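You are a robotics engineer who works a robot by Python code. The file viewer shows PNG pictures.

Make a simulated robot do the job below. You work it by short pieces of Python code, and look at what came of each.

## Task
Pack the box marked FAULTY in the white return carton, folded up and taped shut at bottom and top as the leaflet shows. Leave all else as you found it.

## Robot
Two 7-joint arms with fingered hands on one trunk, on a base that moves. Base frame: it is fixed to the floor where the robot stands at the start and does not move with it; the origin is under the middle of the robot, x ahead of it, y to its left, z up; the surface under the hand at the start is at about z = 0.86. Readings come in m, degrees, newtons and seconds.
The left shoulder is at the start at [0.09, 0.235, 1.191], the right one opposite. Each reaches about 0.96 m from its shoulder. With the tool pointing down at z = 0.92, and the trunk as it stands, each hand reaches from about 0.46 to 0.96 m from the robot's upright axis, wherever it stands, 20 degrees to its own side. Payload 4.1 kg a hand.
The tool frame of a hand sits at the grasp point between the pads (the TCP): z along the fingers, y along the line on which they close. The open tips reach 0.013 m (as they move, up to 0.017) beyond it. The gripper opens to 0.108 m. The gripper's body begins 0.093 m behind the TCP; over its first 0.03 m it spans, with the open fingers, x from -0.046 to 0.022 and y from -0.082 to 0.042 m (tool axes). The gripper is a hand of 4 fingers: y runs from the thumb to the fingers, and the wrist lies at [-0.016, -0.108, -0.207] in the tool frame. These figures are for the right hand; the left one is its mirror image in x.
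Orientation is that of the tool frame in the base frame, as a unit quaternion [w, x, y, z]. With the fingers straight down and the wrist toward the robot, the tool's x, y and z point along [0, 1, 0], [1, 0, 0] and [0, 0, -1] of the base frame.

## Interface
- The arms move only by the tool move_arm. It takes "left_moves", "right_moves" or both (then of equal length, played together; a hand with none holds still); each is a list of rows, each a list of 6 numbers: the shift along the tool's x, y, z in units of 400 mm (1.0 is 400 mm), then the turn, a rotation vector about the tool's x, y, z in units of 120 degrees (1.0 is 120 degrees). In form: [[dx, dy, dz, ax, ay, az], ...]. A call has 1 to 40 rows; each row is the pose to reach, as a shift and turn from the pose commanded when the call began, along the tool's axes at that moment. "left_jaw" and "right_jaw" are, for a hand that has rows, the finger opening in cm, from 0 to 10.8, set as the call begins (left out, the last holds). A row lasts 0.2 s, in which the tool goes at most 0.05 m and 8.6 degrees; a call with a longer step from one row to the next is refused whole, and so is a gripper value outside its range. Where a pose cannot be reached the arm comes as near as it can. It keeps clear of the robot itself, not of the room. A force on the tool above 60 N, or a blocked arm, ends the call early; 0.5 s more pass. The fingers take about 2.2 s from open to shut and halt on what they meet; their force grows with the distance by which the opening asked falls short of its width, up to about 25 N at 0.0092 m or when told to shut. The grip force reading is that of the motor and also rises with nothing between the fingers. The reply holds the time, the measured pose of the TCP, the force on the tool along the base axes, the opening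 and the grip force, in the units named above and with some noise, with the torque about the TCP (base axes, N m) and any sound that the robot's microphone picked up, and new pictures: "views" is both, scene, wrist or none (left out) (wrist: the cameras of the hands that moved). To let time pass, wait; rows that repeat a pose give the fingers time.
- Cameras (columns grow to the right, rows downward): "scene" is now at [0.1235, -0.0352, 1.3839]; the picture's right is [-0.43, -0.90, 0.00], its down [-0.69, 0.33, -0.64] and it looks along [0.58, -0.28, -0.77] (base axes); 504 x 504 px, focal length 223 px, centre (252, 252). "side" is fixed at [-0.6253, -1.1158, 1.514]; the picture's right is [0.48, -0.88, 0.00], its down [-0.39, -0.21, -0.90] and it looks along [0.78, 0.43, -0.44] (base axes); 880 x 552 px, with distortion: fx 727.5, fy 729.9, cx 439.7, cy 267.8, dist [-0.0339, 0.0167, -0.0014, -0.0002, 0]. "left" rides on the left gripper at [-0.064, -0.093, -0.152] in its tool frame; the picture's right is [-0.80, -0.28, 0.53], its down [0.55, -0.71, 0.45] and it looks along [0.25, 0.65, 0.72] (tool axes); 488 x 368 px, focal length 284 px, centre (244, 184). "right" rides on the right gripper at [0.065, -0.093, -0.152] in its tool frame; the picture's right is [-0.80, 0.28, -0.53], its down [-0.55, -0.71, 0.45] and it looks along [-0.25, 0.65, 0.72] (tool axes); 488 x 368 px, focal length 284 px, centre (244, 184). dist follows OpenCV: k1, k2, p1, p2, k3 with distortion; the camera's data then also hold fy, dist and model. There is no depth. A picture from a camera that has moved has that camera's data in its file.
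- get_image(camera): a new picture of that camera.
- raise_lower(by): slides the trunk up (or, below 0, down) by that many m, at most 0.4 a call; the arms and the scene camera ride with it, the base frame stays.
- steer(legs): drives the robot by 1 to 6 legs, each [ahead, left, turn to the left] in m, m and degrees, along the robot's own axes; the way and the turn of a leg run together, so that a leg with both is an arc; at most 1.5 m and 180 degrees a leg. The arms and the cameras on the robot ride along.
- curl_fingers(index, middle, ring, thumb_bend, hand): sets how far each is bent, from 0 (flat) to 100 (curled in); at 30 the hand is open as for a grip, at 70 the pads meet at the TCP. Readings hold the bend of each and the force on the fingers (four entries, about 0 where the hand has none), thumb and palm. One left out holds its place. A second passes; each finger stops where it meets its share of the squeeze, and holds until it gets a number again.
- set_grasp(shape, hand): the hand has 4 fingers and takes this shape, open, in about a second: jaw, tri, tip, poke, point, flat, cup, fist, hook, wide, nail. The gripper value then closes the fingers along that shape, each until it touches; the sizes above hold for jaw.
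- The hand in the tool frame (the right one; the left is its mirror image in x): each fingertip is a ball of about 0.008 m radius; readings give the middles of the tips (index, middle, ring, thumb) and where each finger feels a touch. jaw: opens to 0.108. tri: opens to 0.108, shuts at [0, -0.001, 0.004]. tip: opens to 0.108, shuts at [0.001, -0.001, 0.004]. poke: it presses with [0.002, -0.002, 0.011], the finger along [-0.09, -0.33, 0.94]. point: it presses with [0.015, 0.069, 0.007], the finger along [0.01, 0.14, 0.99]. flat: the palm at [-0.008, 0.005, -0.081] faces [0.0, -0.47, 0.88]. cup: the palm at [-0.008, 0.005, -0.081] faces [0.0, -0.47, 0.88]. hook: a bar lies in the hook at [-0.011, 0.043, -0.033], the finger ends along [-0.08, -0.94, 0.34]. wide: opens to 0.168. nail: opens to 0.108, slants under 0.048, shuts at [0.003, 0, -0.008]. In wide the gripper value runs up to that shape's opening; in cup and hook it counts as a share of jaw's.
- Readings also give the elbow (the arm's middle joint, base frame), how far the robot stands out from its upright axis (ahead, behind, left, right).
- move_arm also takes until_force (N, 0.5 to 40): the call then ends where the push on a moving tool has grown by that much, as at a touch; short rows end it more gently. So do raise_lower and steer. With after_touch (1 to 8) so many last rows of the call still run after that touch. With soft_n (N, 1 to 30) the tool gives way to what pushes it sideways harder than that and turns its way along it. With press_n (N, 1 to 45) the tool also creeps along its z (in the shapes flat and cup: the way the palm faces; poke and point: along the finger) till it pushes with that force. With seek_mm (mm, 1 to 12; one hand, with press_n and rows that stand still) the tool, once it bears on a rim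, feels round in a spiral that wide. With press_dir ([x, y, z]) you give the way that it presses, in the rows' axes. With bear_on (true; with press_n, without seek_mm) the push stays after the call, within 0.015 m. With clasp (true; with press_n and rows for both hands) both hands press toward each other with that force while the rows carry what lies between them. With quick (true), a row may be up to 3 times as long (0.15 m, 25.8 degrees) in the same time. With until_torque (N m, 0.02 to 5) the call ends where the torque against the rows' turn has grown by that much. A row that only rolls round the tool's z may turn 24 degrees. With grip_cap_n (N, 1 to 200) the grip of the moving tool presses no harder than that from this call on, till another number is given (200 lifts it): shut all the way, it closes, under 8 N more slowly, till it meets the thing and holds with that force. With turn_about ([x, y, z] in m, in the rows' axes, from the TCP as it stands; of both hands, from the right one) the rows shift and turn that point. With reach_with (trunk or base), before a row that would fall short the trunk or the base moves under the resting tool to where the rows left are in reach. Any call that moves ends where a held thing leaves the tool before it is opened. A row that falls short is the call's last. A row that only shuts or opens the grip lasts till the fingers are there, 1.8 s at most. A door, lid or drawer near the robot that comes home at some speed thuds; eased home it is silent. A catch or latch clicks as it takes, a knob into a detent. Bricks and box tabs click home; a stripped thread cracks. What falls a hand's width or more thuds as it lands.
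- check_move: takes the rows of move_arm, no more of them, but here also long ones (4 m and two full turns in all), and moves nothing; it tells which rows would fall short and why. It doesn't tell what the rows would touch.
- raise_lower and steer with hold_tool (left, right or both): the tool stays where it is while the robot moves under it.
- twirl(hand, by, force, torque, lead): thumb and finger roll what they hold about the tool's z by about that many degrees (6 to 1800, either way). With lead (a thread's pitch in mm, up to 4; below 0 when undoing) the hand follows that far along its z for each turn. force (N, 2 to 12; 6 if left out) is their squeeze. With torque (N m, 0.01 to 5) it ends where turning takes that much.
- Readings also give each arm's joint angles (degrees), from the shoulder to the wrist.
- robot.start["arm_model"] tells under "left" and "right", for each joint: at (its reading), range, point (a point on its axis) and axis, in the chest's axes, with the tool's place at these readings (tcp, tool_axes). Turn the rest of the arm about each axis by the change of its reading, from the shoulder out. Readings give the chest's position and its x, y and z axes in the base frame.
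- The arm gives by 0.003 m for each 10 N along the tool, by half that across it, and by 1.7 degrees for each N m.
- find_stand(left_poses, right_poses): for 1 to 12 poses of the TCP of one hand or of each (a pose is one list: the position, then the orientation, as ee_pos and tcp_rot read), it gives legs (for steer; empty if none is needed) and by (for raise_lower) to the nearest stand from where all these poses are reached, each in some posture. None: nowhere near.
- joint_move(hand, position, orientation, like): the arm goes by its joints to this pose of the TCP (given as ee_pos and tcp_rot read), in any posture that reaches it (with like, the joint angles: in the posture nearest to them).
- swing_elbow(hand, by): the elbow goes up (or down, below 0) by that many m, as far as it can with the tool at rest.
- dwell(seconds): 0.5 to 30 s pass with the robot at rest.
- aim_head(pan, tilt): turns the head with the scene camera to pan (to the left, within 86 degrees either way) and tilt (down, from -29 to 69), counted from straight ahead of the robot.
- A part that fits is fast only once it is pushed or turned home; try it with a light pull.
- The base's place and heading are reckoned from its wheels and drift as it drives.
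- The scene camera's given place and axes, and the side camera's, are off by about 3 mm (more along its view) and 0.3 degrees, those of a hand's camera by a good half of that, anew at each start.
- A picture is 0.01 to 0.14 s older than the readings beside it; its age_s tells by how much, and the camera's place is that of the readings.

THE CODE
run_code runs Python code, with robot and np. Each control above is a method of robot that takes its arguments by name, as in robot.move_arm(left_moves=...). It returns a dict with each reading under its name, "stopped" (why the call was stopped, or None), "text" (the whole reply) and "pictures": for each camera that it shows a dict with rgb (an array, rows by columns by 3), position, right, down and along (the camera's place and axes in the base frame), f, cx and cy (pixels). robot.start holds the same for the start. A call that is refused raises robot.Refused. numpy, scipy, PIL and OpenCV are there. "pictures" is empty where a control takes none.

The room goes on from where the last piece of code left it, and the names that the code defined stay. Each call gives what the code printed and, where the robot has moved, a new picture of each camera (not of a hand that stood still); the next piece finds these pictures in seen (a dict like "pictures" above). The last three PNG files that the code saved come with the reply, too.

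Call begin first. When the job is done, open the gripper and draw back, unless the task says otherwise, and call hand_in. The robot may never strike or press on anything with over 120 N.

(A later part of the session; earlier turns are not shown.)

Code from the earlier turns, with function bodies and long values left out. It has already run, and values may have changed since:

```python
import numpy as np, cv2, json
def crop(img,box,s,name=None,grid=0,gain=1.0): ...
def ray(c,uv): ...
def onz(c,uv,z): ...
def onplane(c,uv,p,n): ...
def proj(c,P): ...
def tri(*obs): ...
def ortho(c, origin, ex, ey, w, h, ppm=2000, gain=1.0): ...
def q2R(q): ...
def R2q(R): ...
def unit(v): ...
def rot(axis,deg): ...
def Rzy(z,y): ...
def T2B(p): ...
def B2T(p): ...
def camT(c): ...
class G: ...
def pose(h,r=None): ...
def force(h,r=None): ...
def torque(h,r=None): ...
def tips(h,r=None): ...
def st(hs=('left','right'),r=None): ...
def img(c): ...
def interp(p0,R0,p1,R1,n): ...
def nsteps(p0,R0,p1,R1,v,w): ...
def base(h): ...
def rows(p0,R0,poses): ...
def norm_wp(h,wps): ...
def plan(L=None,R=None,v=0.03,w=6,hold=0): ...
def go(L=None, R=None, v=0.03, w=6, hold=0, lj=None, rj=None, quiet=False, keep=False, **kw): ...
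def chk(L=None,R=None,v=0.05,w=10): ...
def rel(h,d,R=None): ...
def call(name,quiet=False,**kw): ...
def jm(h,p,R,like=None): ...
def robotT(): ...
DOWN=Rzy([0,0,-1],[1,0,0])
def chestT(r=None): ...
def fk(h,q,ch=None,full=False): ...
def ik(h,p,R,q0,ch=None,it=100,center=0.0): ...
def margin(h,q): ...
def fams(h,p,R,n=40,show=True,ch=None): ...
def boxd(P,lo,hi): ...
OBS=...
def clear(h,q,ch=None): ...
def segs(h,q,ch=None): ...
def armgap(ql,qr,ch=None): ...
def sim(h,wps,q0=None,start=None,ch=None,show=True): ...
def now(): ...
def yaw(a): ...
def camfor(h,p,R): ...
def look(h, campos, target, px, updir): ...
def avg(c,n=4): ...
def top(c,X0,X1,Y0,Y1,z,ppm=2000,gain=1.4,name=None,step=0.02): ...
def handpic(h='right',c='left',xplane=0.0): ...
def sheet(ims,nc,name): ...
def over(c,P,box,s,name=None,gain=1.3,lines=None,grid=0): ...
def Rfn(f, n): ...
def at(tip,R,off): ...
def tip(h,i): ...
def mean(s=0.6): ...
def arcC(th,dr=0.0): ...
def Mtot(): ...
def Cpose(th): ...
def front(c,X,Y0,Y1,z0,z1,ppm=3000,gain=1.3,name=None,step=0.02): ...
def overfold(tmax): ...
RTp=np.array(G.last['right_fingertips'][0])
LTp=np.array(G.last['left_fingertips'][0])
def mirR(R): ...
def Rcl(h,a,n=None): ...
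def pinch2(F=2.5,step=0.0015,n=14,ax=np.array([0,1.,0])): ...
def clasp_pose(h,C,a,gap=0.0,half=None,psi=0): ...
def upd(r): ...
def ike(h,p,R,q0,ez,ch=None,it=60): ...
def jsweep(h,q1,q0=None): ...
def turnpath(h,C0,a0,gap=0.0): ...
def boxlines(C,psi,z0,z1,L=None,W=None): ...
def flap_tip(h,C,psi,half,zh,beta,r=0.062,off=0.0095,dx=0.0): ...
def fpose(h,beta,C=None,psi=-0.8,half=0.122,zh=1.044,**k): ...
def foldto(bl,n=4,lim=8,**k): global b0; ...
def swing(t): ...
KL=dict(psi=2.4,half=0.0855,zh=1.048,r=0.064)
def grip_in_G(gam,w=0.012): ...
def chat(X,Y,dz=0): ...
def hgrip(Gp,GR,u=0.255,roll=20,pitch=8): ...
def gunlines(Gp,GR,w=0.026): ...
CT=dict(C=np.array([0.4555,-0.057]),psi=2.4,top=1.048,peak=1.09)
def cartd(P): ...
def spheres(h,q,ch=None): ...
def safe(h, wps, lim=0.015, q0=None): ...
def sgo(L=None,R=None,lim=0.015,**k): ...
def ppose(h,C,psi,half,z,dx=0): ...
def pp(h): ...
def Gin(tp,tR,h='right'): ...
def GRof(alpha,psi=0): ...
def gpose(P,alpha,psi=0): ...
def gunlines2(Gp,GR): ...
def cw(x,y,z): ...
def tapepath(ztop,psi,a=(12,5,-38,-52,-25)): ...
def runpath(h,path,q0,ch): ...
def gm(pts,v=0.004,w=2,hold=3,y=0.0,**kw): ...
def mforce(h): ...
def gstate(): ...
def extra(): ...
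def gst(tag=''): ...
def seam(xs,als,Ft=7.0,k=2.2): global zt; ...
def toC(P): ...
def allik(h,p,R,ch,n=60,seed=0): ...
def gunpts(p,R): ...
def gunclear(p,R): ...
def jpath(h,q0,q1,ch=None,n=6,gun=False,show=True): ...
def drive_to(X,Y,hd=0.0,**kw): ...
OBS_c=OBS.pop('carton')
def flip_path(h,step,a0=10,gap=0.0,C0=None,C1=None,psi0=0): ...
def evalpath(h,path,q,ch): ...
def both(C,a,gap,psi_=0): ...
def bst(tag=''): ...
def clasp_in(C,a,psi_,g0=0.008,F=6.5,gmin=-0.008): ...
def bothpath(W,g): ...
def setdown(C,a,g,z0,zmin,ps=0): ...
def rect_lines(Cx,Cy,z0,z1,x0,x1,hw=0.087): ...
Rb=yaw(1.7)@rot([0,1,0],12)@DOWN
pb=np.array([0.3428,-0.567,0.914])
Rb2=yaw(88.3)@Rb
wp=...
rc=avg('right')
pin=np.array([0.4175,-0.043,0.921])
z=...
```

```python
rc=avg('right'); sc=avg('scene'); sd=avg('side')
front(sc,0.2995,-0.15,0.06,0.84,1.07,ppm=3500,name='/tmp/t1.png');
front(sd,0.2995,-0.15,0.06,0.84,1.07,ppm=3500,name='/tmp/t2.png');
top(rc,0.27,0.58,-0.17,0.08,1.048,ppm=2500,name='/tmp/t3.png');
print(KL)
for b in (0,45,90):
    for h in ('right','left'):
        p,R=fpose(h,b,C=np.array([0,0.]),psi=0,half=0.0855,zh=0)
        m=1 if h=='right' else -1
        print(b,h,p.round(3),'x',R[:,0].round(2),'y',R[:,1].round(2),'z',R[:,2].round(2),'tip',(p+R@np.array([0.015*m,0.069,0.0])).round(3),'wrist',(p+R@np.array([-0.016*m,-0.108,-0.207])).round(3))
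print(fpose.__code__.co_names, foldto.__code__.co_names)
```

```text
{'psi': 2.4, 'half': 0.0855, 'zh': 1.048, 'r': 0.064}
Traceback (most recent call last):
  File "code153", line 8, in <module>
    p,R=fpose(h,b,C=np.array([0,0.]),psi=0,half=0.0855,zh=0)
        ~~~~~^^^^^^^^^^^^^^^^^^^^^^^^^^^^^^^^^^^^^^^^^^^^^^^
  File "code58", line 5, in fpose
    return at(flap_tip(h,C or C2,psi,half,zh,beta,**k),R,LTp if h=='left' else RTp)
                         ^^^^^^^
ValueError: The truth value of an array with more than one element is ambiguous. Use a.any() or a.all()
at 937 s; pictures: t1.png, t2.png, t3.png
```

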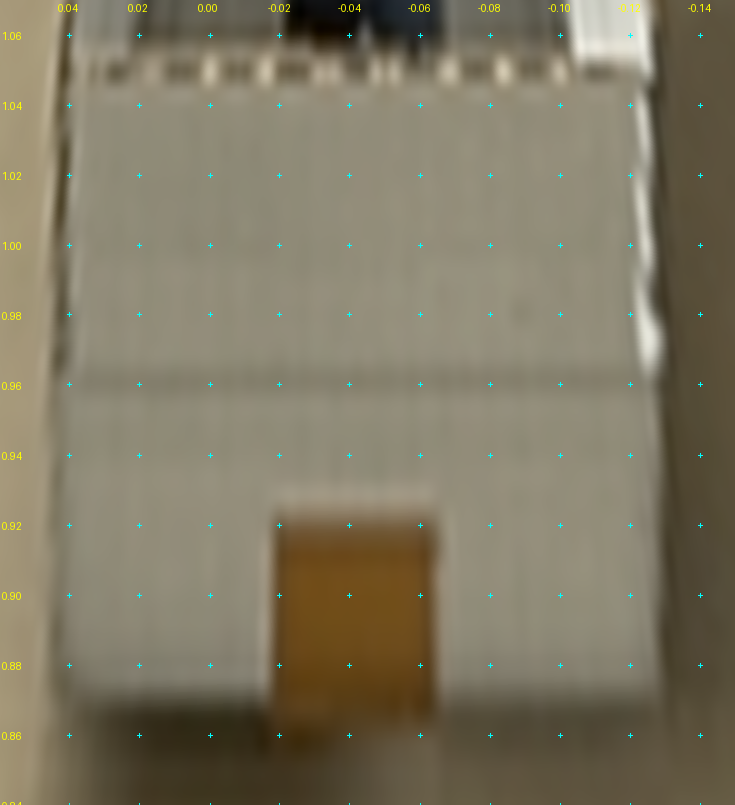

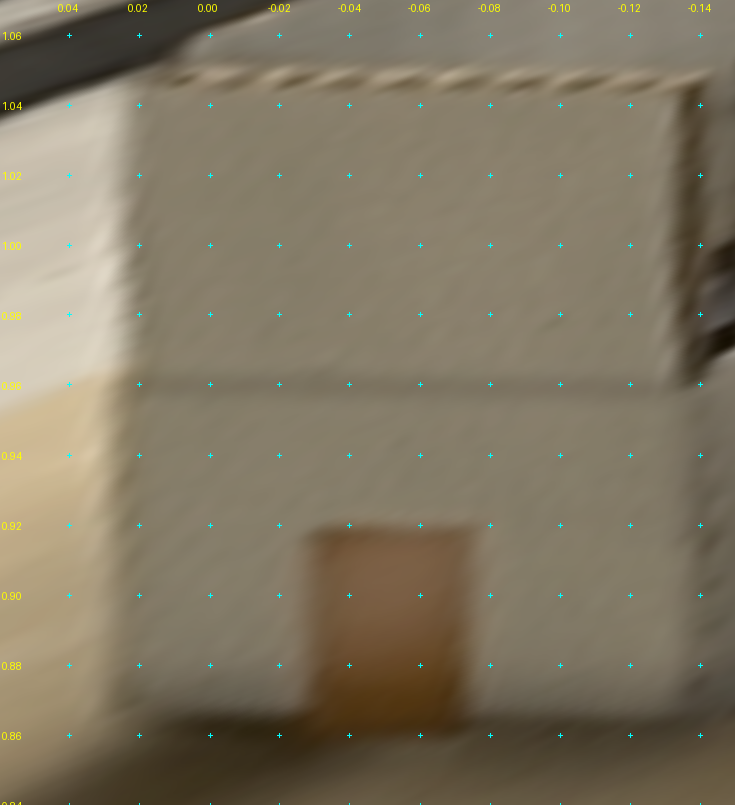

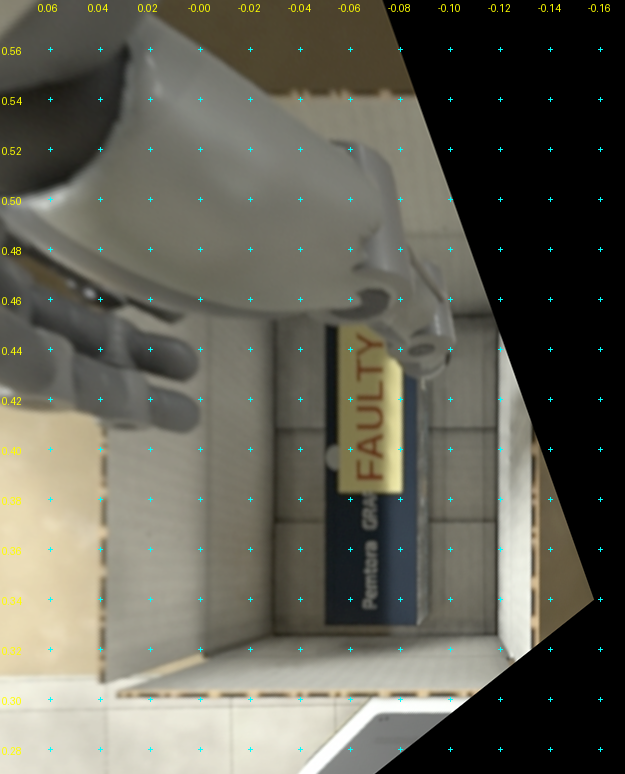

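```python
CT['C']=np.array([0.4228,-0.045])
TIPS_SHUT=np.array([[0.009,0.008,0.004],[-0.01,0.008,0.004],[-0.028,0.008,0],[0.001,-0.009,0.003]])
def spose(h,beta,r=0.058,off=0.0,th0=22,th1=12,zh=0.9605,half=0.1222,tips=None,dy=0.008):
    s=1 if h=='right' else -1     # far flap (+x) by right, near by left
    th=th0+(th1-th0)*min(max(beta,0),90)/90
    R=yaw(CT['psi'])@rot([0,1,0],s*th)@yaw(90*s)@DOWN
    b=np.radians(beta); Y=yaw(CT['psi'])
    d=Y@np.array([-s*np.sin(b),0,np.cos(b)]); n=Y@np.array([s*np.cos(b),0,np.sin(b)])
    T=(TIPS_SHUT*[s,1,1] if tips is None else np.array(tips))@R.T
    H=cw(s*half,s*dy,zh)
    w=np.exp(-(T@n-(T@n).min())/0.003); w/=w.sum()
    return H+d*(r-(w@T)@d)+n*(0.002+0.0085+off-(T@n).min()),R
for bx in (-0.16,-0.12,-0.09):
    for z in (1.30,1.38):
        ch=chat(bx,-0.04,z-chestT()[0][2]); out=[]
        for h,q0 in (('right',[65,35,-59,100,84,-70,-10]),('left',[50,35,-59,120,70,-60,-10])):
            P=[spose(h,b,off=o) for b,o in((0,0.01),(30,0),(60,0),(95,0))]
            q,e=ik(h,*P[0],q0,ch,it=60,center=3); OBS.pop('carton',None)
            r=evalpath(h,P,q,ch); out.append(r[0]); print(bx,z,h,q.round(0),'->',r[0].round(0),r[1:])
        print('  gap',armgap(out[1],out[0],ch))
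OBS['carton']=OBS_c
for b in (0,45,95): print(b,spose('right',b)[0],spose('left',b)[0])
```

```text
-0.16 1.3 right [ 85.   5. -35.  10.  91. -93. -64.] -> [ 56.  24. -43.  82.  87. -81. -32.] (8, 81, np.float64(0.024), (0.156, 'back', 'fore'))
-0.16 1.3 left [ 24.  18. -48. 144.  30. -96. -18.] -> [ 36.  25. -43. 122.  51. -82. -20.] (0, 82, np.float64(0.0), (0.098, 'table', 'elbow'))
  gap 0.071
-0.16 1.38 right [ 79.   4. -38.  10.  91. -88. -68.] -> [  78.   -2. -111.    2.  164.  -82.  -79.] (0, 82, np.float64(0.054), (0.135, 'gun', 'hand'))
-0.16 1.38 left [ 35.  37. -73. 137.  22. -67.   1.] -> [ 46.  37. -69. 116.  50. -54. -10.] (7, 54, np.float64(0.0), (0.179, 'table', 'hand'))
  gap 0.061
-0.12 1.3 right [ 76.  17. -51.  41. 107. -87. -48.] -> [ 60.  34. -57.  93.  95. -68. -26.] (27, 68, np.float64(0.0), (0.129, 'back', 'fore'))
-0.12 1.3 left [   2.  -13.  -40.  144.    8. -115.  -53.] -> [ 25.  12. -34. 127.  42. -97. -28.] (0, 97, np.float64(0.008), (0.068, 'table', 'elbow'))
  gap 0.071
-0.12 1.38 right [ 76.   5. -37.  16.  91. -89. -64.] -> [  77.   -3. -111.    2.  164.  -84.  -79.] (0, 84, np.float64(0.083), (0.12, 'gun', 'hand'))
-0.12 1.38 left [ 32.  36. -76. 141.  15. -71.   3.] -> [ 43.  38. -70. 122.  44. -56.  -5.] (3, 56, np.float64(0.0), (0.174, 'lwall', 'fore'))
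  gap 0.048
-0.09 1.3 right [ 72.  23. -52.  59. 108. -83. -39.] -> [ 59.  36. -59. 100.  93. -66. -21.] (32, 66, np.float64(0.0), (0.118, 'leaflet', 'fore'))
-0.09 1.3 left [  -9.  -23.  -44.  144.   -4. -115.  -66.] -> [  17.   -2.  -29.  130.   32. -109.  -39.] (0, 109, np.float64(0.025), (0.077, 'table', 'elbow'))
  gap 0.071
-0.09 1.38 right [ 68.  18. -54.  50. 105. -81. -47.] -> [ 53.  32. -61.  94.  89. -63. -27.] (34, 63, np.float64(0.0), (0.129, 'back', 'fore'))
-0.09 1.38 left [ 34.  37. -84. 144.   9. -72.   9.] -> [ 45.  40. -77. 126.  38. -54.   2.] (0, 54, np.float64(0.0), (0.157, 'lwall', 'fore'))
  gap 0.071
0 [ 0.5653 -0.037   1.019 ] [ 0.2641 -0.053   1.0081]
45 [ 0.5199 -0.037   1.0114] [ 0.31   -0.053   1.0033]
95 [ 0.4692 -0.037   0.9726] [ 0.3636 -0.053   0.972 ]
at 937 s; pictures: none, as the robot has not moved
```

```python
YAWS={'right':65,'left':-105}; TH0={'right':15,'left':18}
def spose(h,beta,r=0.058,off=0.0,th1=10,zh=0.9605,half=0.1222,tips=None,dy=0.008):
    s=1 if h=='right' else -1
    th=TH0[h]+(th1-TH0[h])*min(max(beta,0),90)/90
    R=yaw(CT['psi'])@rot([0,1,0],s*th)@yaw(YAWS[h])@DOWN
    b=np.radians(beta); Y=yaw(CT['psi'])
    d=Y@np.array([-s*np.sin(b),0,np.cos(b)]); n=Y@np.array([s*np.cos(b),0,np.sin(b)])
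    T=(TIPS_SHUT*[s,1,1] if tips is None else np.array(tips))@R.T
    H=cw(s*half,s*dy,zh)
    w=np.exp(-(T@n-(T@n).min())/0.003); w/=w.sum()
    return H+d*(r-(w@T)@d)+n*(0.002+0.0085+off-(T@n).min()),R
OBS.pop('carton',None)
for yr,yl in ((70,-100),(60,-110),(75,-110)):
  YAWS={'right':yr,'left':yl}
  for bx,z in ((-0.16,1.38),(-0.14,1.38),(-0.16,1.33)):
        ch=chat(bx,-0.04,z-chestT()[0][2]); out=[]
        for h,q0 in (('right',[65,35,-59,100,84,-70,-10]),('left',[50,45,-75,120,50,-60,-10])):
            P=[spose(h,b,off=o) for b,o in((0,0.01),(30,0),(60,0),(95,0))]
            q,e=ik(h,*P[0],q0,ch,it=60,center=3)
            r=evalpath(h,P,q,ch); out.append(r[0]); print(yr,yl,bx,z,h,q.round(0),'->',r[0].round(0),r[1:])
        print('  gap',armgap(out[1],out[0],ch))
OBS['carton']=OBS_c
```

```text
70 -100 -0.16 1.38 right [ 69.  18. -55.  50.  93. -68. -31.] -> [ 55.  30. -62.  88.  77. -57.  -9.] (41, 57, np.float64(0.0), (0.167, 'gun', 'hand'))
70 -100 -0.16 1.38 left [ 46.  41. -76. 136.  37. -62.  -3.] -> [ 54.  39. -74. 113.  64. -50. -21.] (8, 50, np.float64(0.0), (0.16, 'lwall', 'fore'))
  gap 0.036
70 -100 -0.14 1.38 right [ 67.  22. -56.  60.  91. -67. -25.] -> [ 54.  32. -63.  93.  74. -57.  -5.] (45, 57, np.float64(0.0), (0.167, 'gun', 'hand'))
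70 -100 -0.14 1.38 left [ 44.  40. -78. 138.  33. -64.  -1.] -> [ 53.  39. -75. 116.  61. -50. -18.] (6, 50, np.float64(0.0), (0.154, 'lwall', 'fore'))
  gap 0.036
70 -100 -0.16 1.33 right [ 72.  21. -55.  56.  94. -71. -26.] -> [ 59.  33. -61.  92.  79. -60.  -5.] (44, 60, np.float64(0.0), (0.167, 'gun', 'hand'))
70 -100 -0.16 1.33 left [ 51.  42. -74. 140.  42. -65.   0.] -> [ 58.  41. -72. 117.  67. -53. -18.] (4, 53, np.float64(0.0), (0.155, 'lwall', 'fore'))
  gap 0.036
60 -110 -0.16 1.38 right [ 67.  21. -58.  59.  86. -64. -14.] -> [ 55.  31. -64.  91.  67. -56.   7.] (44, 56, np.float64(0.0), (0.167, 'gun', 'hand'))
60 -110 -0.16 1.38 left [ 51.  41. -77. 134.  47. -60. -13.] -> [ 58.  38. -75. 110.  75. -52. -35.] (10, 52, np.float64(0.0), (0.149, 'lwall', 'fore'))
  gap 0.021
60 -110 -0.14 1.38 right [ 65.  24. -58.  67.  84. -63.  -9.] -> [ 53.  33. -64.  96.  65. -56.  10.] (47, 56, np.float64(0.0), (0.167, 'gun', 'hand'))
60 -110 -0.14 1.38 left [ 49.  41. -78. 137.  44. -62. -11.] -> [ 57.  39. -76. 114.  71. -52. -31.] (7, 52, np.float64(0.0), (0.141, 'lwall', 'fore'))
  gap 0.021
60 -110 -0.16 1.33 right [ 70.  24. -57.  64.  87. -67. -10.] -> [ 58.  34. -63.  96.  70. -59.  10.] (47, 59, np.float64(0.0), (0.167, 'gun', 'hand'))
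60 -110 -0.16 1.33 left [ 56.  42. -74. 139.  52. -63. -10.] -> [ 61.  40. -72. 114.  78. -55. -32.] (5, 55, np.float64(0.0), (0.143, 'lwall', 'fore'))
  gap 0.021
75 -110 -0.16 1.38 right [ 71.  15. -53.  43.  96. -71. -40.] -> [ 56.  30. -60.  85.  81. -59. -17.] (38, 59, np.float64(0.0), (0.167, 'gun', 'hand'))
75 -110 -0.16 1.38 left [ 51.  41. -77. 134.  47. -60. -13.] -> [ 58.  38. -75. 110.  75. -52. -35.] (10, 52, np.float64(0.0), (0.149, 'lwall', 'fore'))
  gap 0.041
75 -110 -0.14 1.38 right [ 68.  20. -55.  55.  95. -70. -33.] -> [ 54.  31. -62.  90.  79. -58. -13.] (43, 58, np.float64(0.0), (0.167, 'gun', 'hand'))
75 -110 -0.14 1.38 left [ 49.  41. -78. 137.  44. -62. -11.] -> [ 57.  39. -76. 114.  71. -52. -31.] (7, 52, np.float64(0.0), (0.141, 'lwall', 'fore'))
  gap 0.041
75 -110 -0.16 1.33 right [ 73.  19. -53.  50.  97. -74. -34.] -> [ 59.  32. -60.  90.  83. -61. -13.] (41, 61, np.float64(0.0), (0.167, 'gun', 'hand'))
75 -110 -0.16 1.33 left [ 56.  42. -74. 139.  52. -63. -10.] -> [ 61.  40. -72. 114.  78. -55. -32.] (5, 55, np.float64(0.0), (0.143, 'lwall', 'fore'))
  gap 0.041
at 937 s; pictures: none, as the robot has not moved
```

```python
YAWS={'right':75,'left':-105}
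pr,Rr=spose('right',0,off=0.014); pl,Rl=spose('left',0,off=0.014)
wr=[(pr+[-0.01,0,0.085],Rr)]
sim('right',wr+[(pr,Rr)])
go(R=wr,v=0.02,rj=0,grip_cap_n=12,hold=4); now()
ez=B2T(G.last['left_elbow'])[2]; print(ez)
call('swing_elbow',quiet=True,hand='left',by=0.2); print(G.last['left_joint angles'],B2T(G.last['left_elbow']))
G.cmd['left']=None
wl=[(np.array([0.33,0.05,1.13]),rot([1,0,0],-25)@Rl),(pl+[0.01,0,0.09],Rl),(pl,Rl)]
sim('left',wl);
```

```text
right q [ 74.  23. -54.  57.  98. -74. -29.] margin 41 err 0.0 clear (0.107, 'carton', 'hand') elb [ 0.31 -0.31  1.32]
right q [ 72.  15. -54.  40.  97. -72. -42.] margin 38 err 0.0 clear (0.058, 'carton', 'hand') elb [ 0.3  -0.26  1.29]
t 939.9 stopped: None
  right p [ 0.5674 -0.0351  1.1048] z [-0.26 -0.   -0.96] y [ 0.25  0.97 -0.07] F [-0.1 -0.6  0.4] Tq [-0.02  0.02  0.01] open 0.0002 grip 0.0 ff [0.0, 0.0, 0.0, 0.0, 0.1, 0.0]
     q [73.0, 22.8, -52.2, 58.2, 96.2, -75.3, -28.4] elbow [ 0.303 -0.312  1.314]
  | right joints allow a turn about the tool's z of: [140.0, -10.0]
  err right [ 0.0005  0.0019 -0.0008] 0.3
clear [('left', (0.139, 'lwall', 'hand')), ('right', (0.125, 'carton', 'hand'))] gap 0.326
1.0519
[9.2, 69.1, -20.1, 130.6, 92.9, -36.4, 104.8] [-0.0189  0.5517  1.2434]
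left q [ 26.  50. -27. 134.  86. -57. -46.] margin 10 err 0.0 clear (0.113, 'lwall', 'fore') elb [0.09 0.47 1.17]
left q [ 44.  34. -56. 141.  54. -81. -12.] margin 3 err 0.0 clear (0.125, 'carton', 'hand') elb [0.2  0.36 1.17]
left q [ 36.  34. -65. 135.  42. -73. -18.] margin 5 err 0.0 clear (0.054, 'carton', 'hand') elb [0.16 0.37 1.13]
at 942 s; pictures: scene, right, side
```

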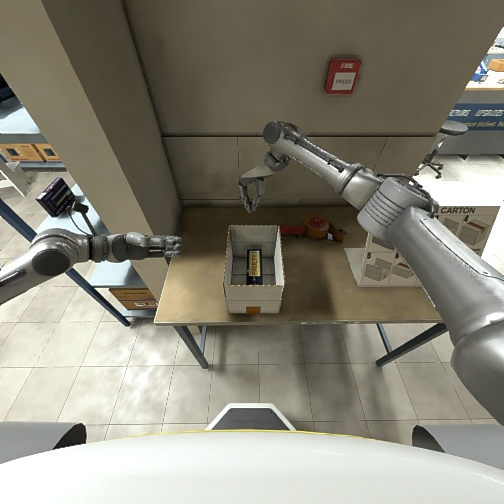

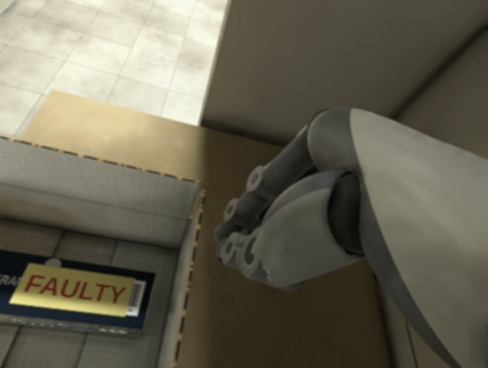

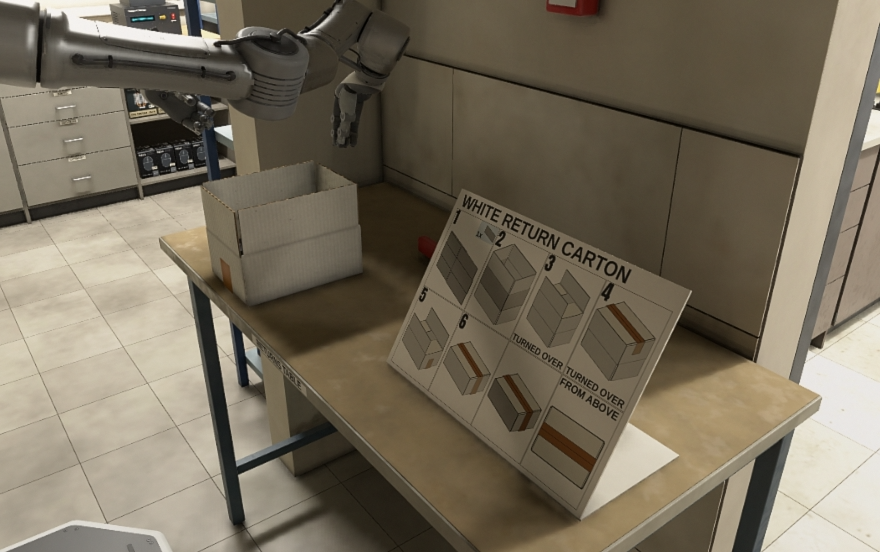

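```python
wl=[(np.array([0.34,0.05,1.13]),rot([1,0,0],-25)@Rl),(pl+[0.02,0,0.085],Rl)]
go(L=wl,v=0.02,w=5,lj=0,grip_cap_n=12,hold=3); now()
ez=B2T(G.last['left_elbow'])[2]
if ez<1.22: call('swing_elbow',quiet=True,hand='left',by=float(1.25-ez)); G.cmd['left']=None; print(G.last['left_joint angles'])
go(L=[(pl+[0,0,0.06],Rl),(pl,Rl)],R=[(pr+[0,0,0.06],Rr),(pr,Rr)],v=0.008,until_force=2.5,keep=True,hold=2); now()
print(G.last['left_fingertips'],G.last['right_fingertips'])
```

```text
t 951.4 stopped: None
  left p [ 0.272  -0.0548  1.0954] z [ 0.31 -0.   -0.95] y [-0.25 -0.97 -0.08] F [ 0.3 -0.1 -0.7] Tq [ 0.02 -0.   -0.01] open 0.0002 grip 12.1 ff [0.0, 0.1, 0.0, 0.0, 0.0, 0.1]
     q [43.1, 32.9, -54.6, 139.9, 53.4, -81.8, -14.4] elbow [0.198 0.352 1.163]
  | left joints allow a turn about the tool's z of: [240.0, -120.0]
  err left [-0.0004 -0.0018 -0.0004] 0.2
clear [('left', (0.12, 'carton', 'hand')), ('right', (0.125, 'carton', 'hand'))] gap 0.151
[54.5, 41.2, -66.8, 140.4, 53.4, -68.5, -6.0]
t 957.7 stopped: None
  left p [ 0.2509 -0.0523  1.0106] z [ 0.31 -0.   -0.95] y [-0.25 -0.97 -0.08] F [ 0.2 -0.5  0.5] Tq [-0.01  0.01  0.02] open 0.0002 grip 12.1 ff [0.0, 0.0, 0.0, 0.0, 0.0, 0.0]
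     q [44.8, 39.3, -73.9, 136.7, 40.7, -64.9, -9.5] elbow [0.192 0.384 1.173]
  right p [ 0.5782 -0.0361  1.0211] z [-0.26 -0.   -0.97] y [ 0.25  0.97 -0.07] F [-0.2 -0.4 -0.6] Tq [ 0.04 -0.    0.  ] open 0.0002 grip 12.5 ff [0.0, 0.0, 0.0, 0.1, 0.0, 0.0]
     q [71.5, 16.1, -54.4, 43.5, 96.7, -71.4, -39.6] elbow [ 0.302 -0.273  1.284]
  | left joints allow a turn about the tool's z of: [250.0, -130.0]
  | right joints allow a turn about the tool's z of: [130.0, 0.0]
  err left [-0.0014  0.0007 -0.0002] 0.1
  err right [0.0013 0.0009 0.0005] 0.2
clear [('left', (0.057, 'carton', 'hand')), ('right', (0.059, 'carton', 'hand'))] gap 0.151
[[-0.0083, 0.0046, 0.0053], [0.0104, 0.0016, 0.0036], [0.027, 0.0037, 0.0014], [-0.0015, -0.0048, 0.0024]] [[0.0081, 0.0045, 0.0045], [-0.0098, 0.0023, 0.0038], [-0.0282, 0.0039, -0.0005], [0.002, -0.0048, 0.003]]
at 958 s; pictures: scene, right, left, side
```

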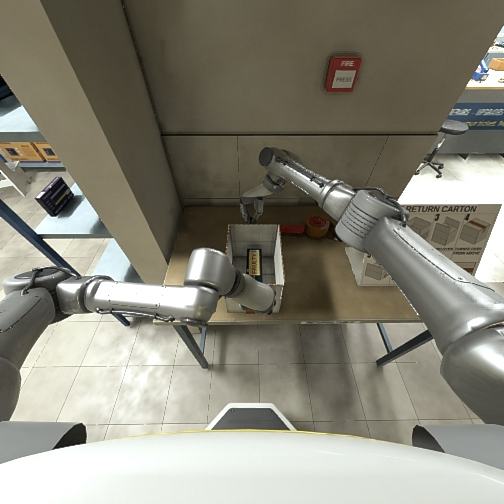

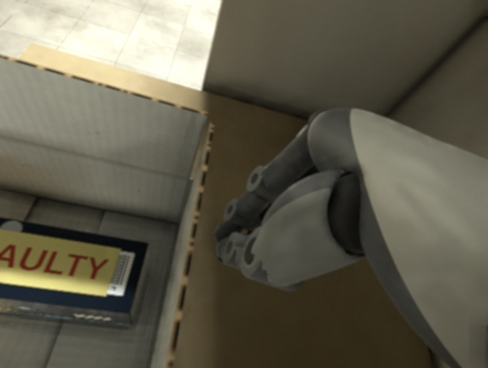

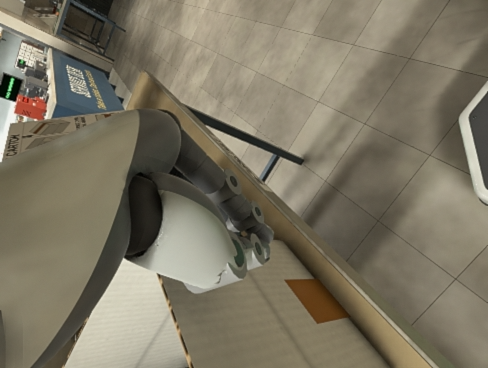

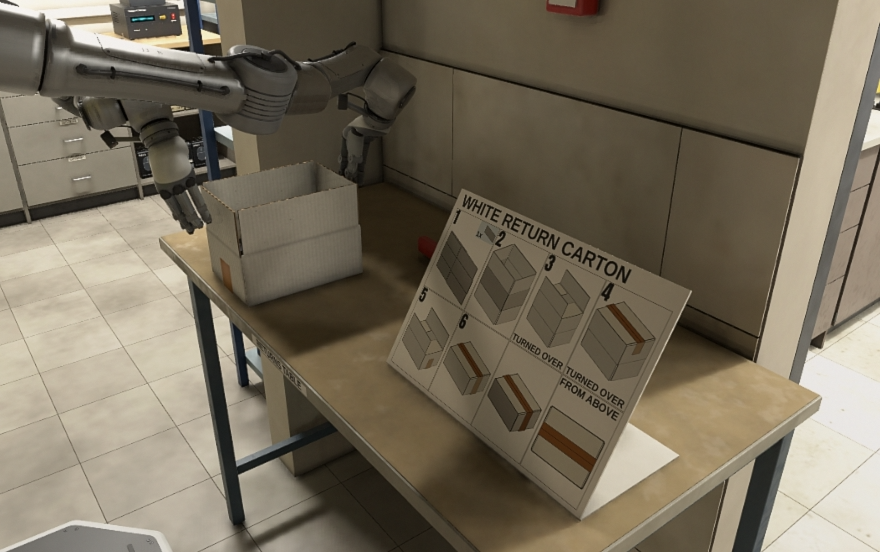

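```python
TP={h:np.array(G.last[h+'_fingertips']) for h in('left','right')}
def sfold(bl,lim=11,**k):
    for b in bl:
        go(L=spose('left',b,tips=TP['left'],**k),R=spose('right',b,tips=TP['right'],**k),v=0.003,w=2,keep=True,hold=3,quiet=True)
        fl,fr=mforce('left'),mforce('right')
        print(b,'L',fl.round(1),G.last['left_finger forces'],'R',fr.round(1),G.last['right_finger forces'],G.last['stopped'] or '',extra() or '')
        if max(np.linalg.norm(fl),np.linalg.norm(fr))>lim or G.last['stopped']: return False
    return True
sfold([-3,3,9,16,24,34,45])
now()
```

```text
-3 L [-0.1 -0.   0.1] [0.0, 0.0, 0.0, 0.1, 0.1, 0.0] R [ 0.1  0.  -0.2] [0.1, 0.0, 0.0, 0.0, 0.0, 0.0]  
3 L [ 0.1 -0.  -0. ] [0.0, 0.0, 0.0, 0.0, 0.0, 0.0] R [0.9 0.1 0.1] [0.0, 0.0, 0.0, 0.1, 0.0, 0.0]  
9 L [-1.5  0.4 -0.3] [0.1, 0.0, 1.6, 0.1, 0.0, 0.1] R [2.1 0.6 0.5] [0.0, 0.1, 0.0, 0.0, 0.0, 0.0]  
16 L [-3.9  0.2 -0.7] [0.0, 0.1, 3.3, 0.0, 0.0, 0.0] R [ 4.1  0.3 -0.5] [0.0, 0.1, 0.0, 0.1, 0.0, 0.1]  
24 L [-4.8  0.4 -0. ] [0.1, 0.0, 4.5, 0.1, 0.0, 0.0] R [ 5.3 -0.4 -0.2] [0.1, 0.0, 0.1, 0.0, 0.0, 0.0]  
34 L [-5.2 -0.2  1. ] [0.0, 0.1, 4.9, 0.0, 0.1, 0.0] R [5.1 0.3 0.7] [0.1, 0.0, 0.0, 0.0, 0.0, 0.1]  
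45 L [-4.6 -0.2  1.4] [0.0, 0.0, 4.4, 0.0, 0.0, 0.1] R [ 4.4 -0.2  1.7] [0.1, 0.0, 0.0, 0.0, 0.0, 0.1]  
clear [('left', (0.023, 'carton', 'hand')), ('right', (0.027, 'carton', 'hand'))] gap 0.126
at 971 s; pictures: scene, right, left, side
```

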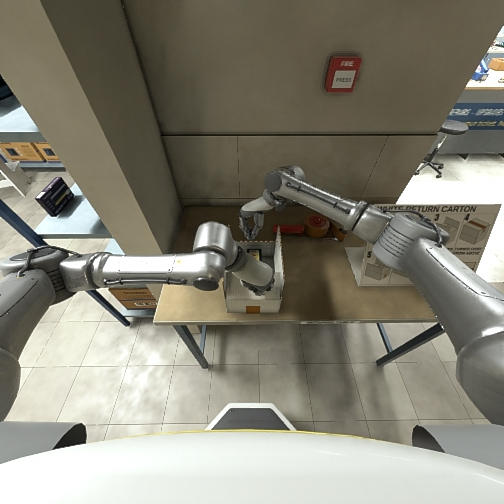

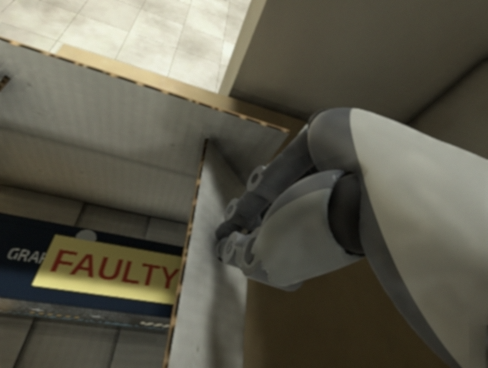

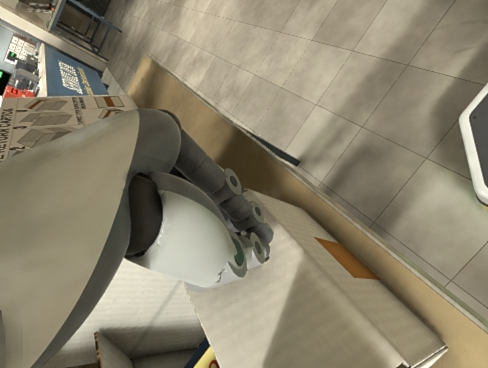

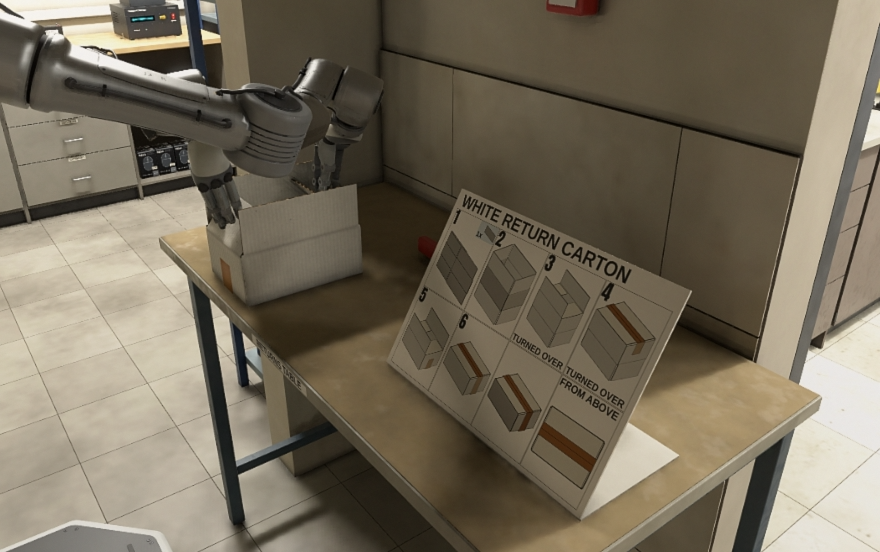

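```python
ok=sfold([57,69,80,88,93,96,99,102,105],lim=8.0)
now(); print(tips('left')[:,2],tips('right')[:,2])
```

```text
57 L [-3.4  0.4  2.1] [0.0, 0.0, 3.6, 0.0, 0.2, 0.0] R [3.8 0.7 2.1] [0.0, 0.0, 0.0, 0.0, 0.0, 0.1]  
69 L [-2.3  0.2  2.3] [0.0, 0.0, 3.0, 0.0, 0.0, 0.1] R [2.6 0.3 2.5] [0.0, 0.0, 0.0, 0.0, 0.1, 0.1]  
80 L [-1.6 -0.7  3.5] [0.0, 0.0, 0.0, 0.1, 0.1, 0.0] R [0.9 0.1 2.4] [0.1, 0.0, 0.1, 0.1, 0.0, 0.0]  
88 L [-1.9  0.4  4. ] [0.0, 0.0, 0.0, 0.0, 0.0, 0.0] R [ 1. -0.  3.] [0.0, 4.2, 0.1, 0.0, 0.0, 0.0]  
93 L [ 0.1 -0.1  3.7] [0.1, 0.1, 0.1, 0.0, 0.1, 0.1] R [1.4 0.2 2.9] [0.0, 0.1, 1.0, 0.0, 0.0, 0.0]  
96 L [-0.7 -0.   3.5] [0.0, 0.1, 0.1, 0.1, 0.0, 0.0] R [1.  0.  3.7] [0.0, 0.0, 2.7, 0.0, 0.0, 0.0]  
99 L [-1.9 -0.7  5.8] [0.0, 0.0, 0.1, 0.0, 0.0, 0.0] R [0.6 0.4 3.2] [0.0, 0.0, 3.0, 0.0, 0.0, 0.0]  
102 L [-0.9 -0.9 10.5] [19.5, 0.1, 0.1, 0.1, 0.1, 0.1] R [0.8 0.4 4.7] [0.0, 0.1, 4.3, 0.0, 0.1, 0.0]  
clear [('left', (-0.013, 'carton', 'hand')), ('right', (-0.02, 'carton', 'hand'))] gap 0.036
[0.9628 0.9679 0.9727 0.9676] [0.9635 0.9623 0.9627 0.9653]
at 987 s; pictures: scene, right, left, side
```

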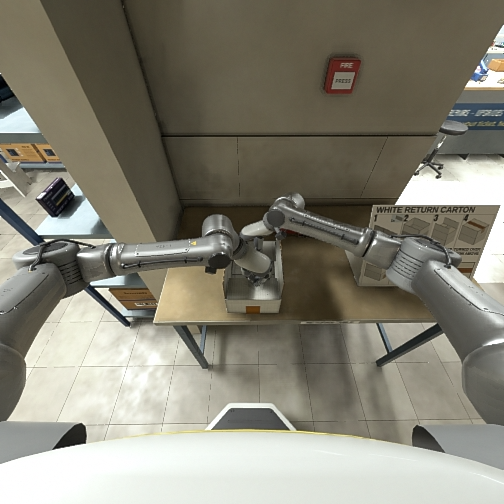

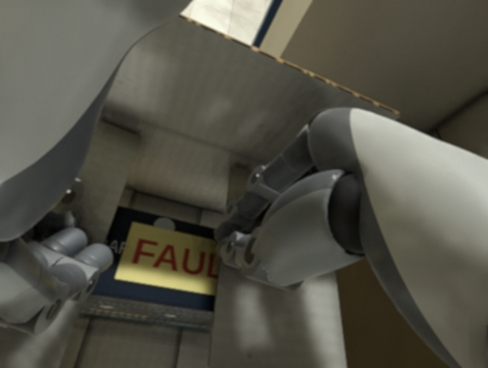

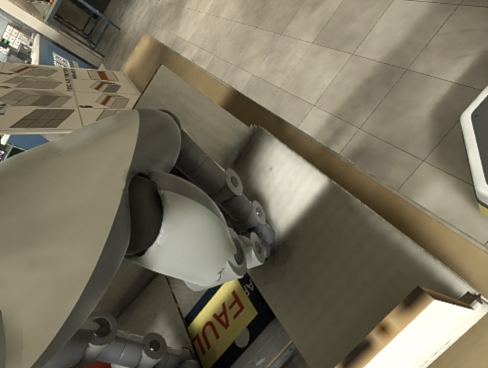

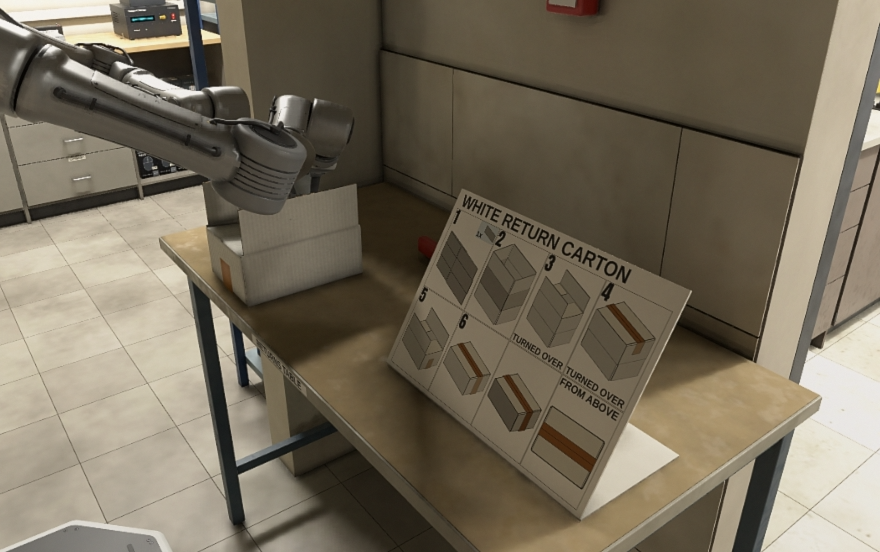

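```python
go(L=spose('left',100.5,tips=TP['left']),R=spose('right',104,tips=TP['right']),v=0.003,w=2,keep=True,hold=3,quiet=True); print(mforce('left').round(1),mforce('right').round(1))
call('dwell',quiet=True,seconds=4); print(mforce('left').round(1),mforce('right').round(1))
sfold([92,84,78,72,66,58])
go(L=rel('left',[-0.012,0,0.075]),R=rel('right',[0.012,0,0.075]),v=0.015,quiet=True); now()
rc=avg('right'); lc=avg('left'); sd=avg('side')
crop(sd['rgb'],(180,120,400,340),4.5,name='/tmp/s.png',gain=1.3);
```

```text
[-0.3 -1.5  8.4] [2.1 1.1 7.2]
[-0.5 -1.6  8.4] [2.  0.9 7.2]
92 L [-0.  -0.3  1.4] [0.0, 0.1, 0.0, 0.0, 0.1, 0.1] R [-0.1 -0.2  1.1] [0.0, 0.0, 0.1, 0.0, 0.0, 0.1]  
84 L [-0.5  0.1  0.6] [0.0, 0.0, 0.1, 0.0, 0.0, 0.0] R [ 0.1 -0.2  0.6] [0.1, 0.1, 0.1, 0.0, 0.0, 0.0]  
78 L [-0.1 -0.3  0.1] [0.0, 0.1, 0.0, 0.0, 0.1, 0.0] R [ 0.  -0.1  0.2] [0.0, 0.1, 0.1, 0.1, 0.0, 0.0]  
72 L [ 0.2  0.2 -0.2] [0.0, 0.0, 0.0, 0.1, 0.0, 0.0] R [ 0.  -0.1  0.1] [0.0, 0.0, 0.1, 0.1, 0.0, 0.0]  
66 L [-0.   0.   0.1] [0.1, 0.0, 0.0, 0.0, 0.1, 0.0] R [ 0.1 -0.1  0.1] [0.0, 0.0, 0.1, 0.1, 0.0, 0.1]  
58 L [ 0.3  0.1 -0.1] [0.0, 0.1, 0.1, 0.1, 0.0, 0.0] R [-0.3 -0.1  0.1] [0.1, 0.1, 0.0, 0.0, 0.1, 0.0]  
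clear [('left', (0.091, 'carton', 'hand')), ('right', (0.091, 'carton', 'hand'))] gap 0.12
at 1013 s; pictures: scene, right, left, side, s.png
```

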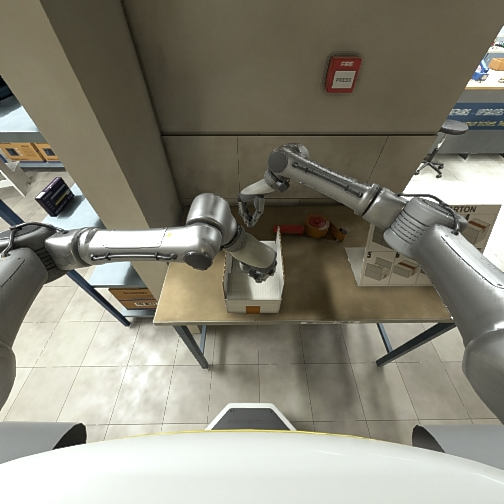

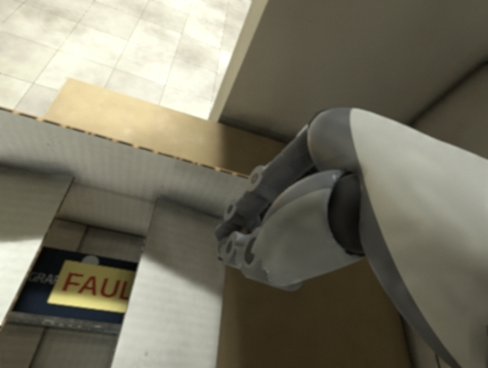

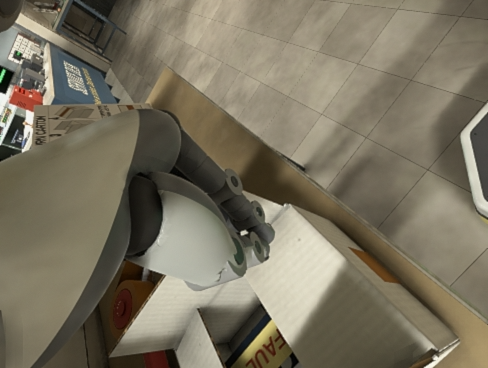

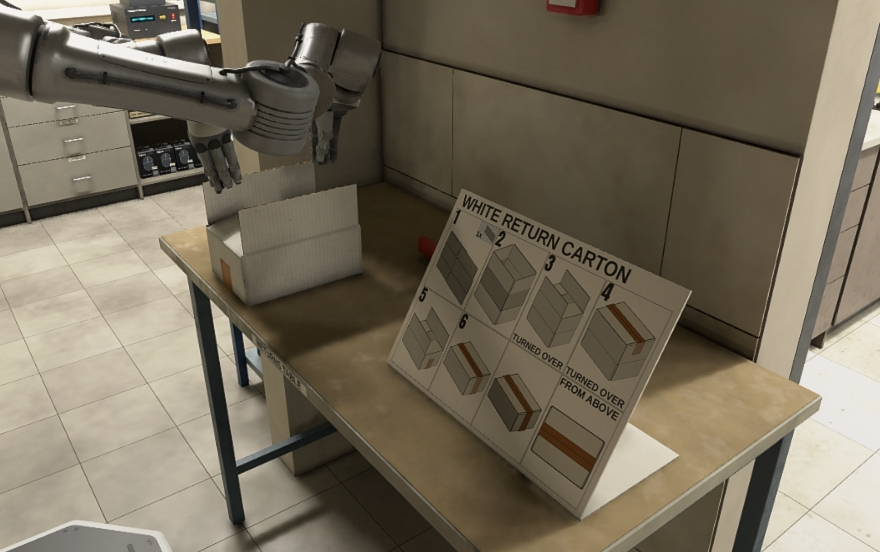

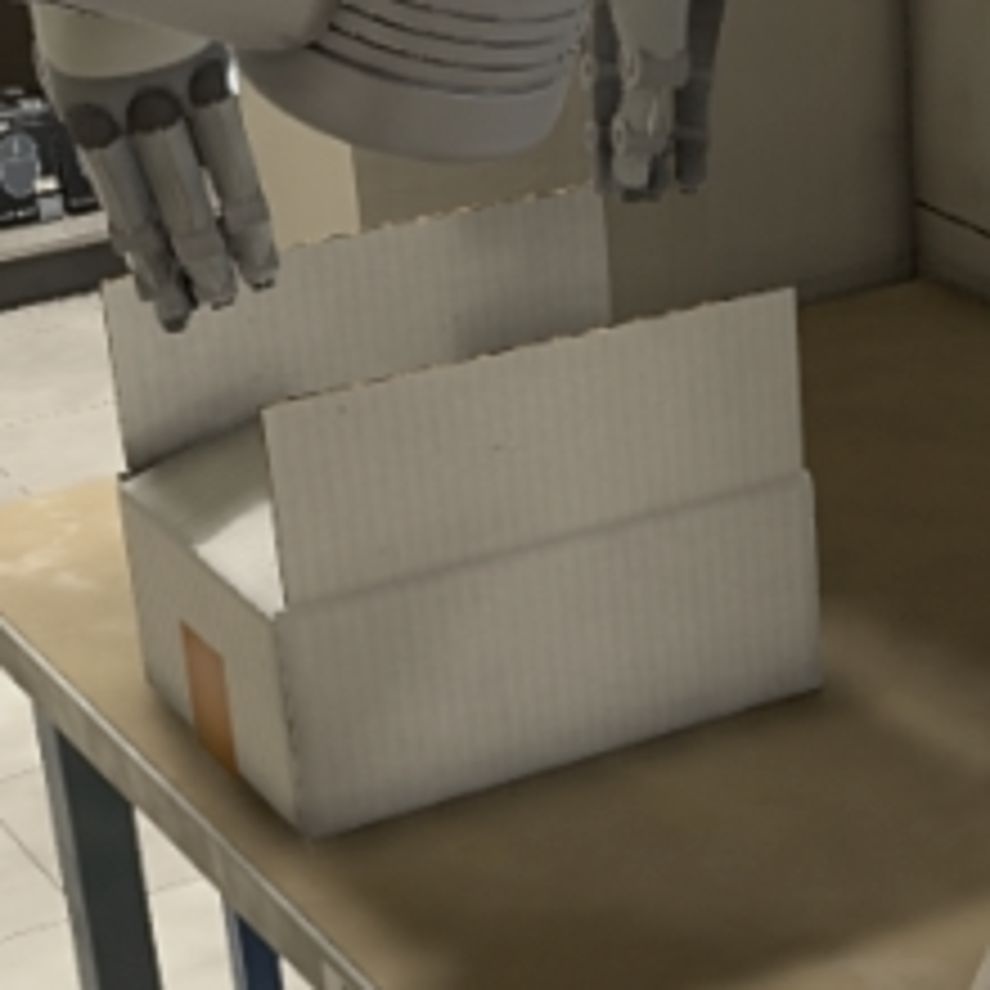

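```python
def lpose(h,beta,r=0.060,off=0.0,th0=32,th1=22,zh=0.9645,half=0.0855,tips=None,dx=0.0,phi=25):
    s=1 if h=='right' else -1
    th=th0+(th1-th0)*min(max(beta,0),90)/90
    R=yaw(CT['psi'])@rot([1,0,0],s*th)@yaw(s*phi)@DOWN
    b=np.radians(beta); Y=yaw(CT['psi'])
    d=Y@np.array([0,s*np.sin(b),np.cos(b)]); n=Y@np.array([0,-s*np.cos(b),np.sin(b)])
    T=TP[h]@R.T
    H=cw(dx,-s*half,zh)
    w=np.exp(-(T@n-(T@n).min())/0.003); w/=w.sum()
    return H+d*(r-(w@T)@d)+n*(0.002+0.0085+off-(T@n).min()),R
OBS.pop('carton',None)
W={}
for h in('right','left'):
    p,R=lpose(h,0,off=0.014); W[h]=[(p+[0,0,0.085],R),(p,R)]
res={h:sim(h,W[h]+[lpose(h,45),lpose(h,90)]) for h in W}
print([armgap(a,b) for a,b in zip(res['left'],res['right'])])
OBS['carton']=OBS_c
print(lpose('right',90),lpose('left',90))
```

```text
right q [ 28.  55. -39. 126.  48. -45.  51.] margin 18 err 0.0 clear (0.174, 'leaflet', 'fore') elb [ 0.09 -0.56  1.19]
right q [ 23.  50. -43. 119.  43. -38.  45.] margin 20 err 0.0 clear (0.167, 'leaflet', 'fore') elb [ 0.07 -0.55  1.15]
right q [ 26.  41. -46. 118.  32. -48.  50.] margin 25 err 0.0 clear (0.188, 'leaflet', 'fore') elb [ 0.1  -0.5   1.12]
right q [ 28.  33. -51. 113.  24. -54.  51.] margin 28 err 0.0 clear (0.176, 'table', 'fore') elb [ 0.12 -0.45  1.1 ]
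left q [ 27.  50. -36. 126.  47. -50.  49.] margin 14 err 0.0 clear (0.118, 'lwall', 'fore') elb [0.1  0.47 1.17]
left q [ 21.  46. -40. 119.  43. -42.  42.] margin 20 err 0.0 clear (0.118, 'lwall', 'fore') elb [0.07 0.45 1.13]
left q [ 25.  37. -44. 118.  32. -52.  47.] margin 25 err 0.0 clear (0.13, 'lwall', 'fore') elb [0.1 0.4 1.1]
left q [ 27.  29. -49. 112.  23. -56.  49.] margin 29 err 0.0 clear (0.165, 'lwall', 'fore') elb [0.11 0.35 1.08]
[0.295, 0.295, 0.158, 0.047]
(array([ 0.4228, -0.0564,  0.9835]), array([[-0.4226,  0.9063,  0.    ],
       [ 0.8403,  0.3918,  0.3746],
       [ 0.3395,  0.1583, -0.9272]])) (array([ 0.4228, -0.0346,  0.9849]), array([[ 0.4226,  0.9063,  0.    ],
       [ 0.8403, -0.3918, -0.3746],
       [-0.3395,  0.1583, -0.9272]]))
at 1013 s; pictures: none, as the robot has not moved
```

```python
print(LTp,RTp)
Ct=(float(CT['C'][0]),float(CT['C'][1]))
KT=dict(C=Ct,psi=0.0,half=0.0855,zh=0.9645,r=0.062)
for b in (-12,0,45,90):
    for h in ('right','left'):
        p,R=fpose(h,b,**KT); m=1 if h=='right' else -1
        print(b,h,p.round(3),'x',R[:,0].round(2),'y',R[:,1].round(2),'z',R[:,2].round(2),'tip',(p+R@(RTp if m>0 else LTp)).round(3),'wrist',(p+R@np.array([-0.016*m,-0.108,-0.207])).round(3))
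OBS.pop('carton',None)
W={}
for h in('right','left'):
    p,R=fpose(h,-14,**KT); W[h]=[(p+[0,0,0.09],R),(p,R)]
res={h:sim(h,W[h]+[fpose(h,45,**KT),fpose(h,90,**KT)]) for h in W}
print([armgap(a,b) for a,b in zip(res['left'],res['right'])])
OBS['carton']=OBS_c
```

```text
[-0.0153  0.0667 -0.0004] [0.0155 0.0685 0.0001]
-12 right [ 0.408 -0.221  1.023] x [-0.91  0.42  0.  ] y [0.42 0.91 0.  ] z [ 0.  0. -1.] tip [ 0.423 -0.153  1.023] wrist [ 0.377 -0.326  1.23 ]
-12 left [0.408 0.13  1.023] x [0.91 0.42 0.  ] y [ 0.42 -0.91  0.  ] z [ 0.  0. -1.] tip [0.423 0.063 1.023] wrist [0.377 0.234 1.23 ]
0 right [ 0.408 -0.209  1.027] x [-0.91  0.42  0.  ] y [0.42 0.91 0.  ] z [ 0.  0. -1.] tip [ 0.423 -0.14   1.026] wrist [ 0.377 -0.313  1.234]
0 left [0.408 0.117 1.026] x [0.91 0.42 0.  ] y [ 0.42 -0.91  0.  ] z [ 0.  0. -1.] tip [0.423 0.05  1.026] wrist [0.377 0.222 1.233]
45 right [ 0.408 -0.162  1.015] x [-0.91  0.42  0.  ] y [0.42 0.91 0.  ] z [ 0.  0. -1.] tip [ 0.423 -0.093  1.015] wrist [ 0.377 -0.267  1.222]
45 left [0.408 0.07  1.015] x [0.91 0.42 0.  ] y [ 0.42 -0.91  0.  ] z [ 0.  0. -1.] tip [0.423 0.003 1.015] wrist [0.377 0.175 1.222]
90 right [ 0.408 -0.137  0.974] x [-0.91  0.42  0.  ] y [0.42 0.91 0.  ] z [ 0.  0. -1.] tip [ 0.423 -0.068  0.974] wrist [ 0.377 -0.242  1.181]
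90 left [0.408 0.045 0.974] x [0.91 0.42 0.  ] y [ 0.42 -0.91  0.  ] z [ 0.  0. -1.] tip [ 0.423 -0.021  0.974] wrist [0.377 0.15  1.181]
right q [ 48.  66. -50. 124.  79. -57.  -1.] margin 20 err 0.0 clear (0.187, 'leaflet', 'fore') elb [ 0.15 -0.58  1.3 ]
right q [ 41.  61. -54. 119.  70. -51.  -5.] margin 22 err 0.0 clear (0.158, 'leaflet', 'fore') elb [ 0.14 -0.57  1.26]
right q [ 43.  53. -57. 118.  62. -54.   3.] margin 25 err 0.0 clear (0.173, 'leaflet', 'fore') elb [ 0.16 -0.54  1.23]
right q [ 41.  48. -60. 114.  57. -53.   3.] margin 28 err 0.0 clear (0.181, 'table', 'hand') elb [ 0.17 -0.51  1.2 ]
left q [ 50.  64. -52. 124.  77. -56.   1.] margin 14 err 0.0 clear (0.074, 'lwall', 'fore') elb [0.16 0.5  1.31]
left q [ 43.  60. -57. 119.  69. -51.  -2.] margin 21 err 0.0 clear (0.074, 'lwall', 'fore') elb [0.15 0.49 1.26]
left q [ 45.  52. -59. 118.  61. -54.   5.] margin 25 err 0.0 clear (0.086, 'lwall', 'fore') elb [0.17 0.45 1.23]
left q [ 43.  46. -62. 114.  55. -52.   6.] margin 28 err 0.0 clear (0.11, 'lwall', 'fore') elb [0.18 0.43 1.2 ]
[0.295, 0.295, 0.172, 0.123]
at 1013 s; pictures: none, as the robot has not moved
```

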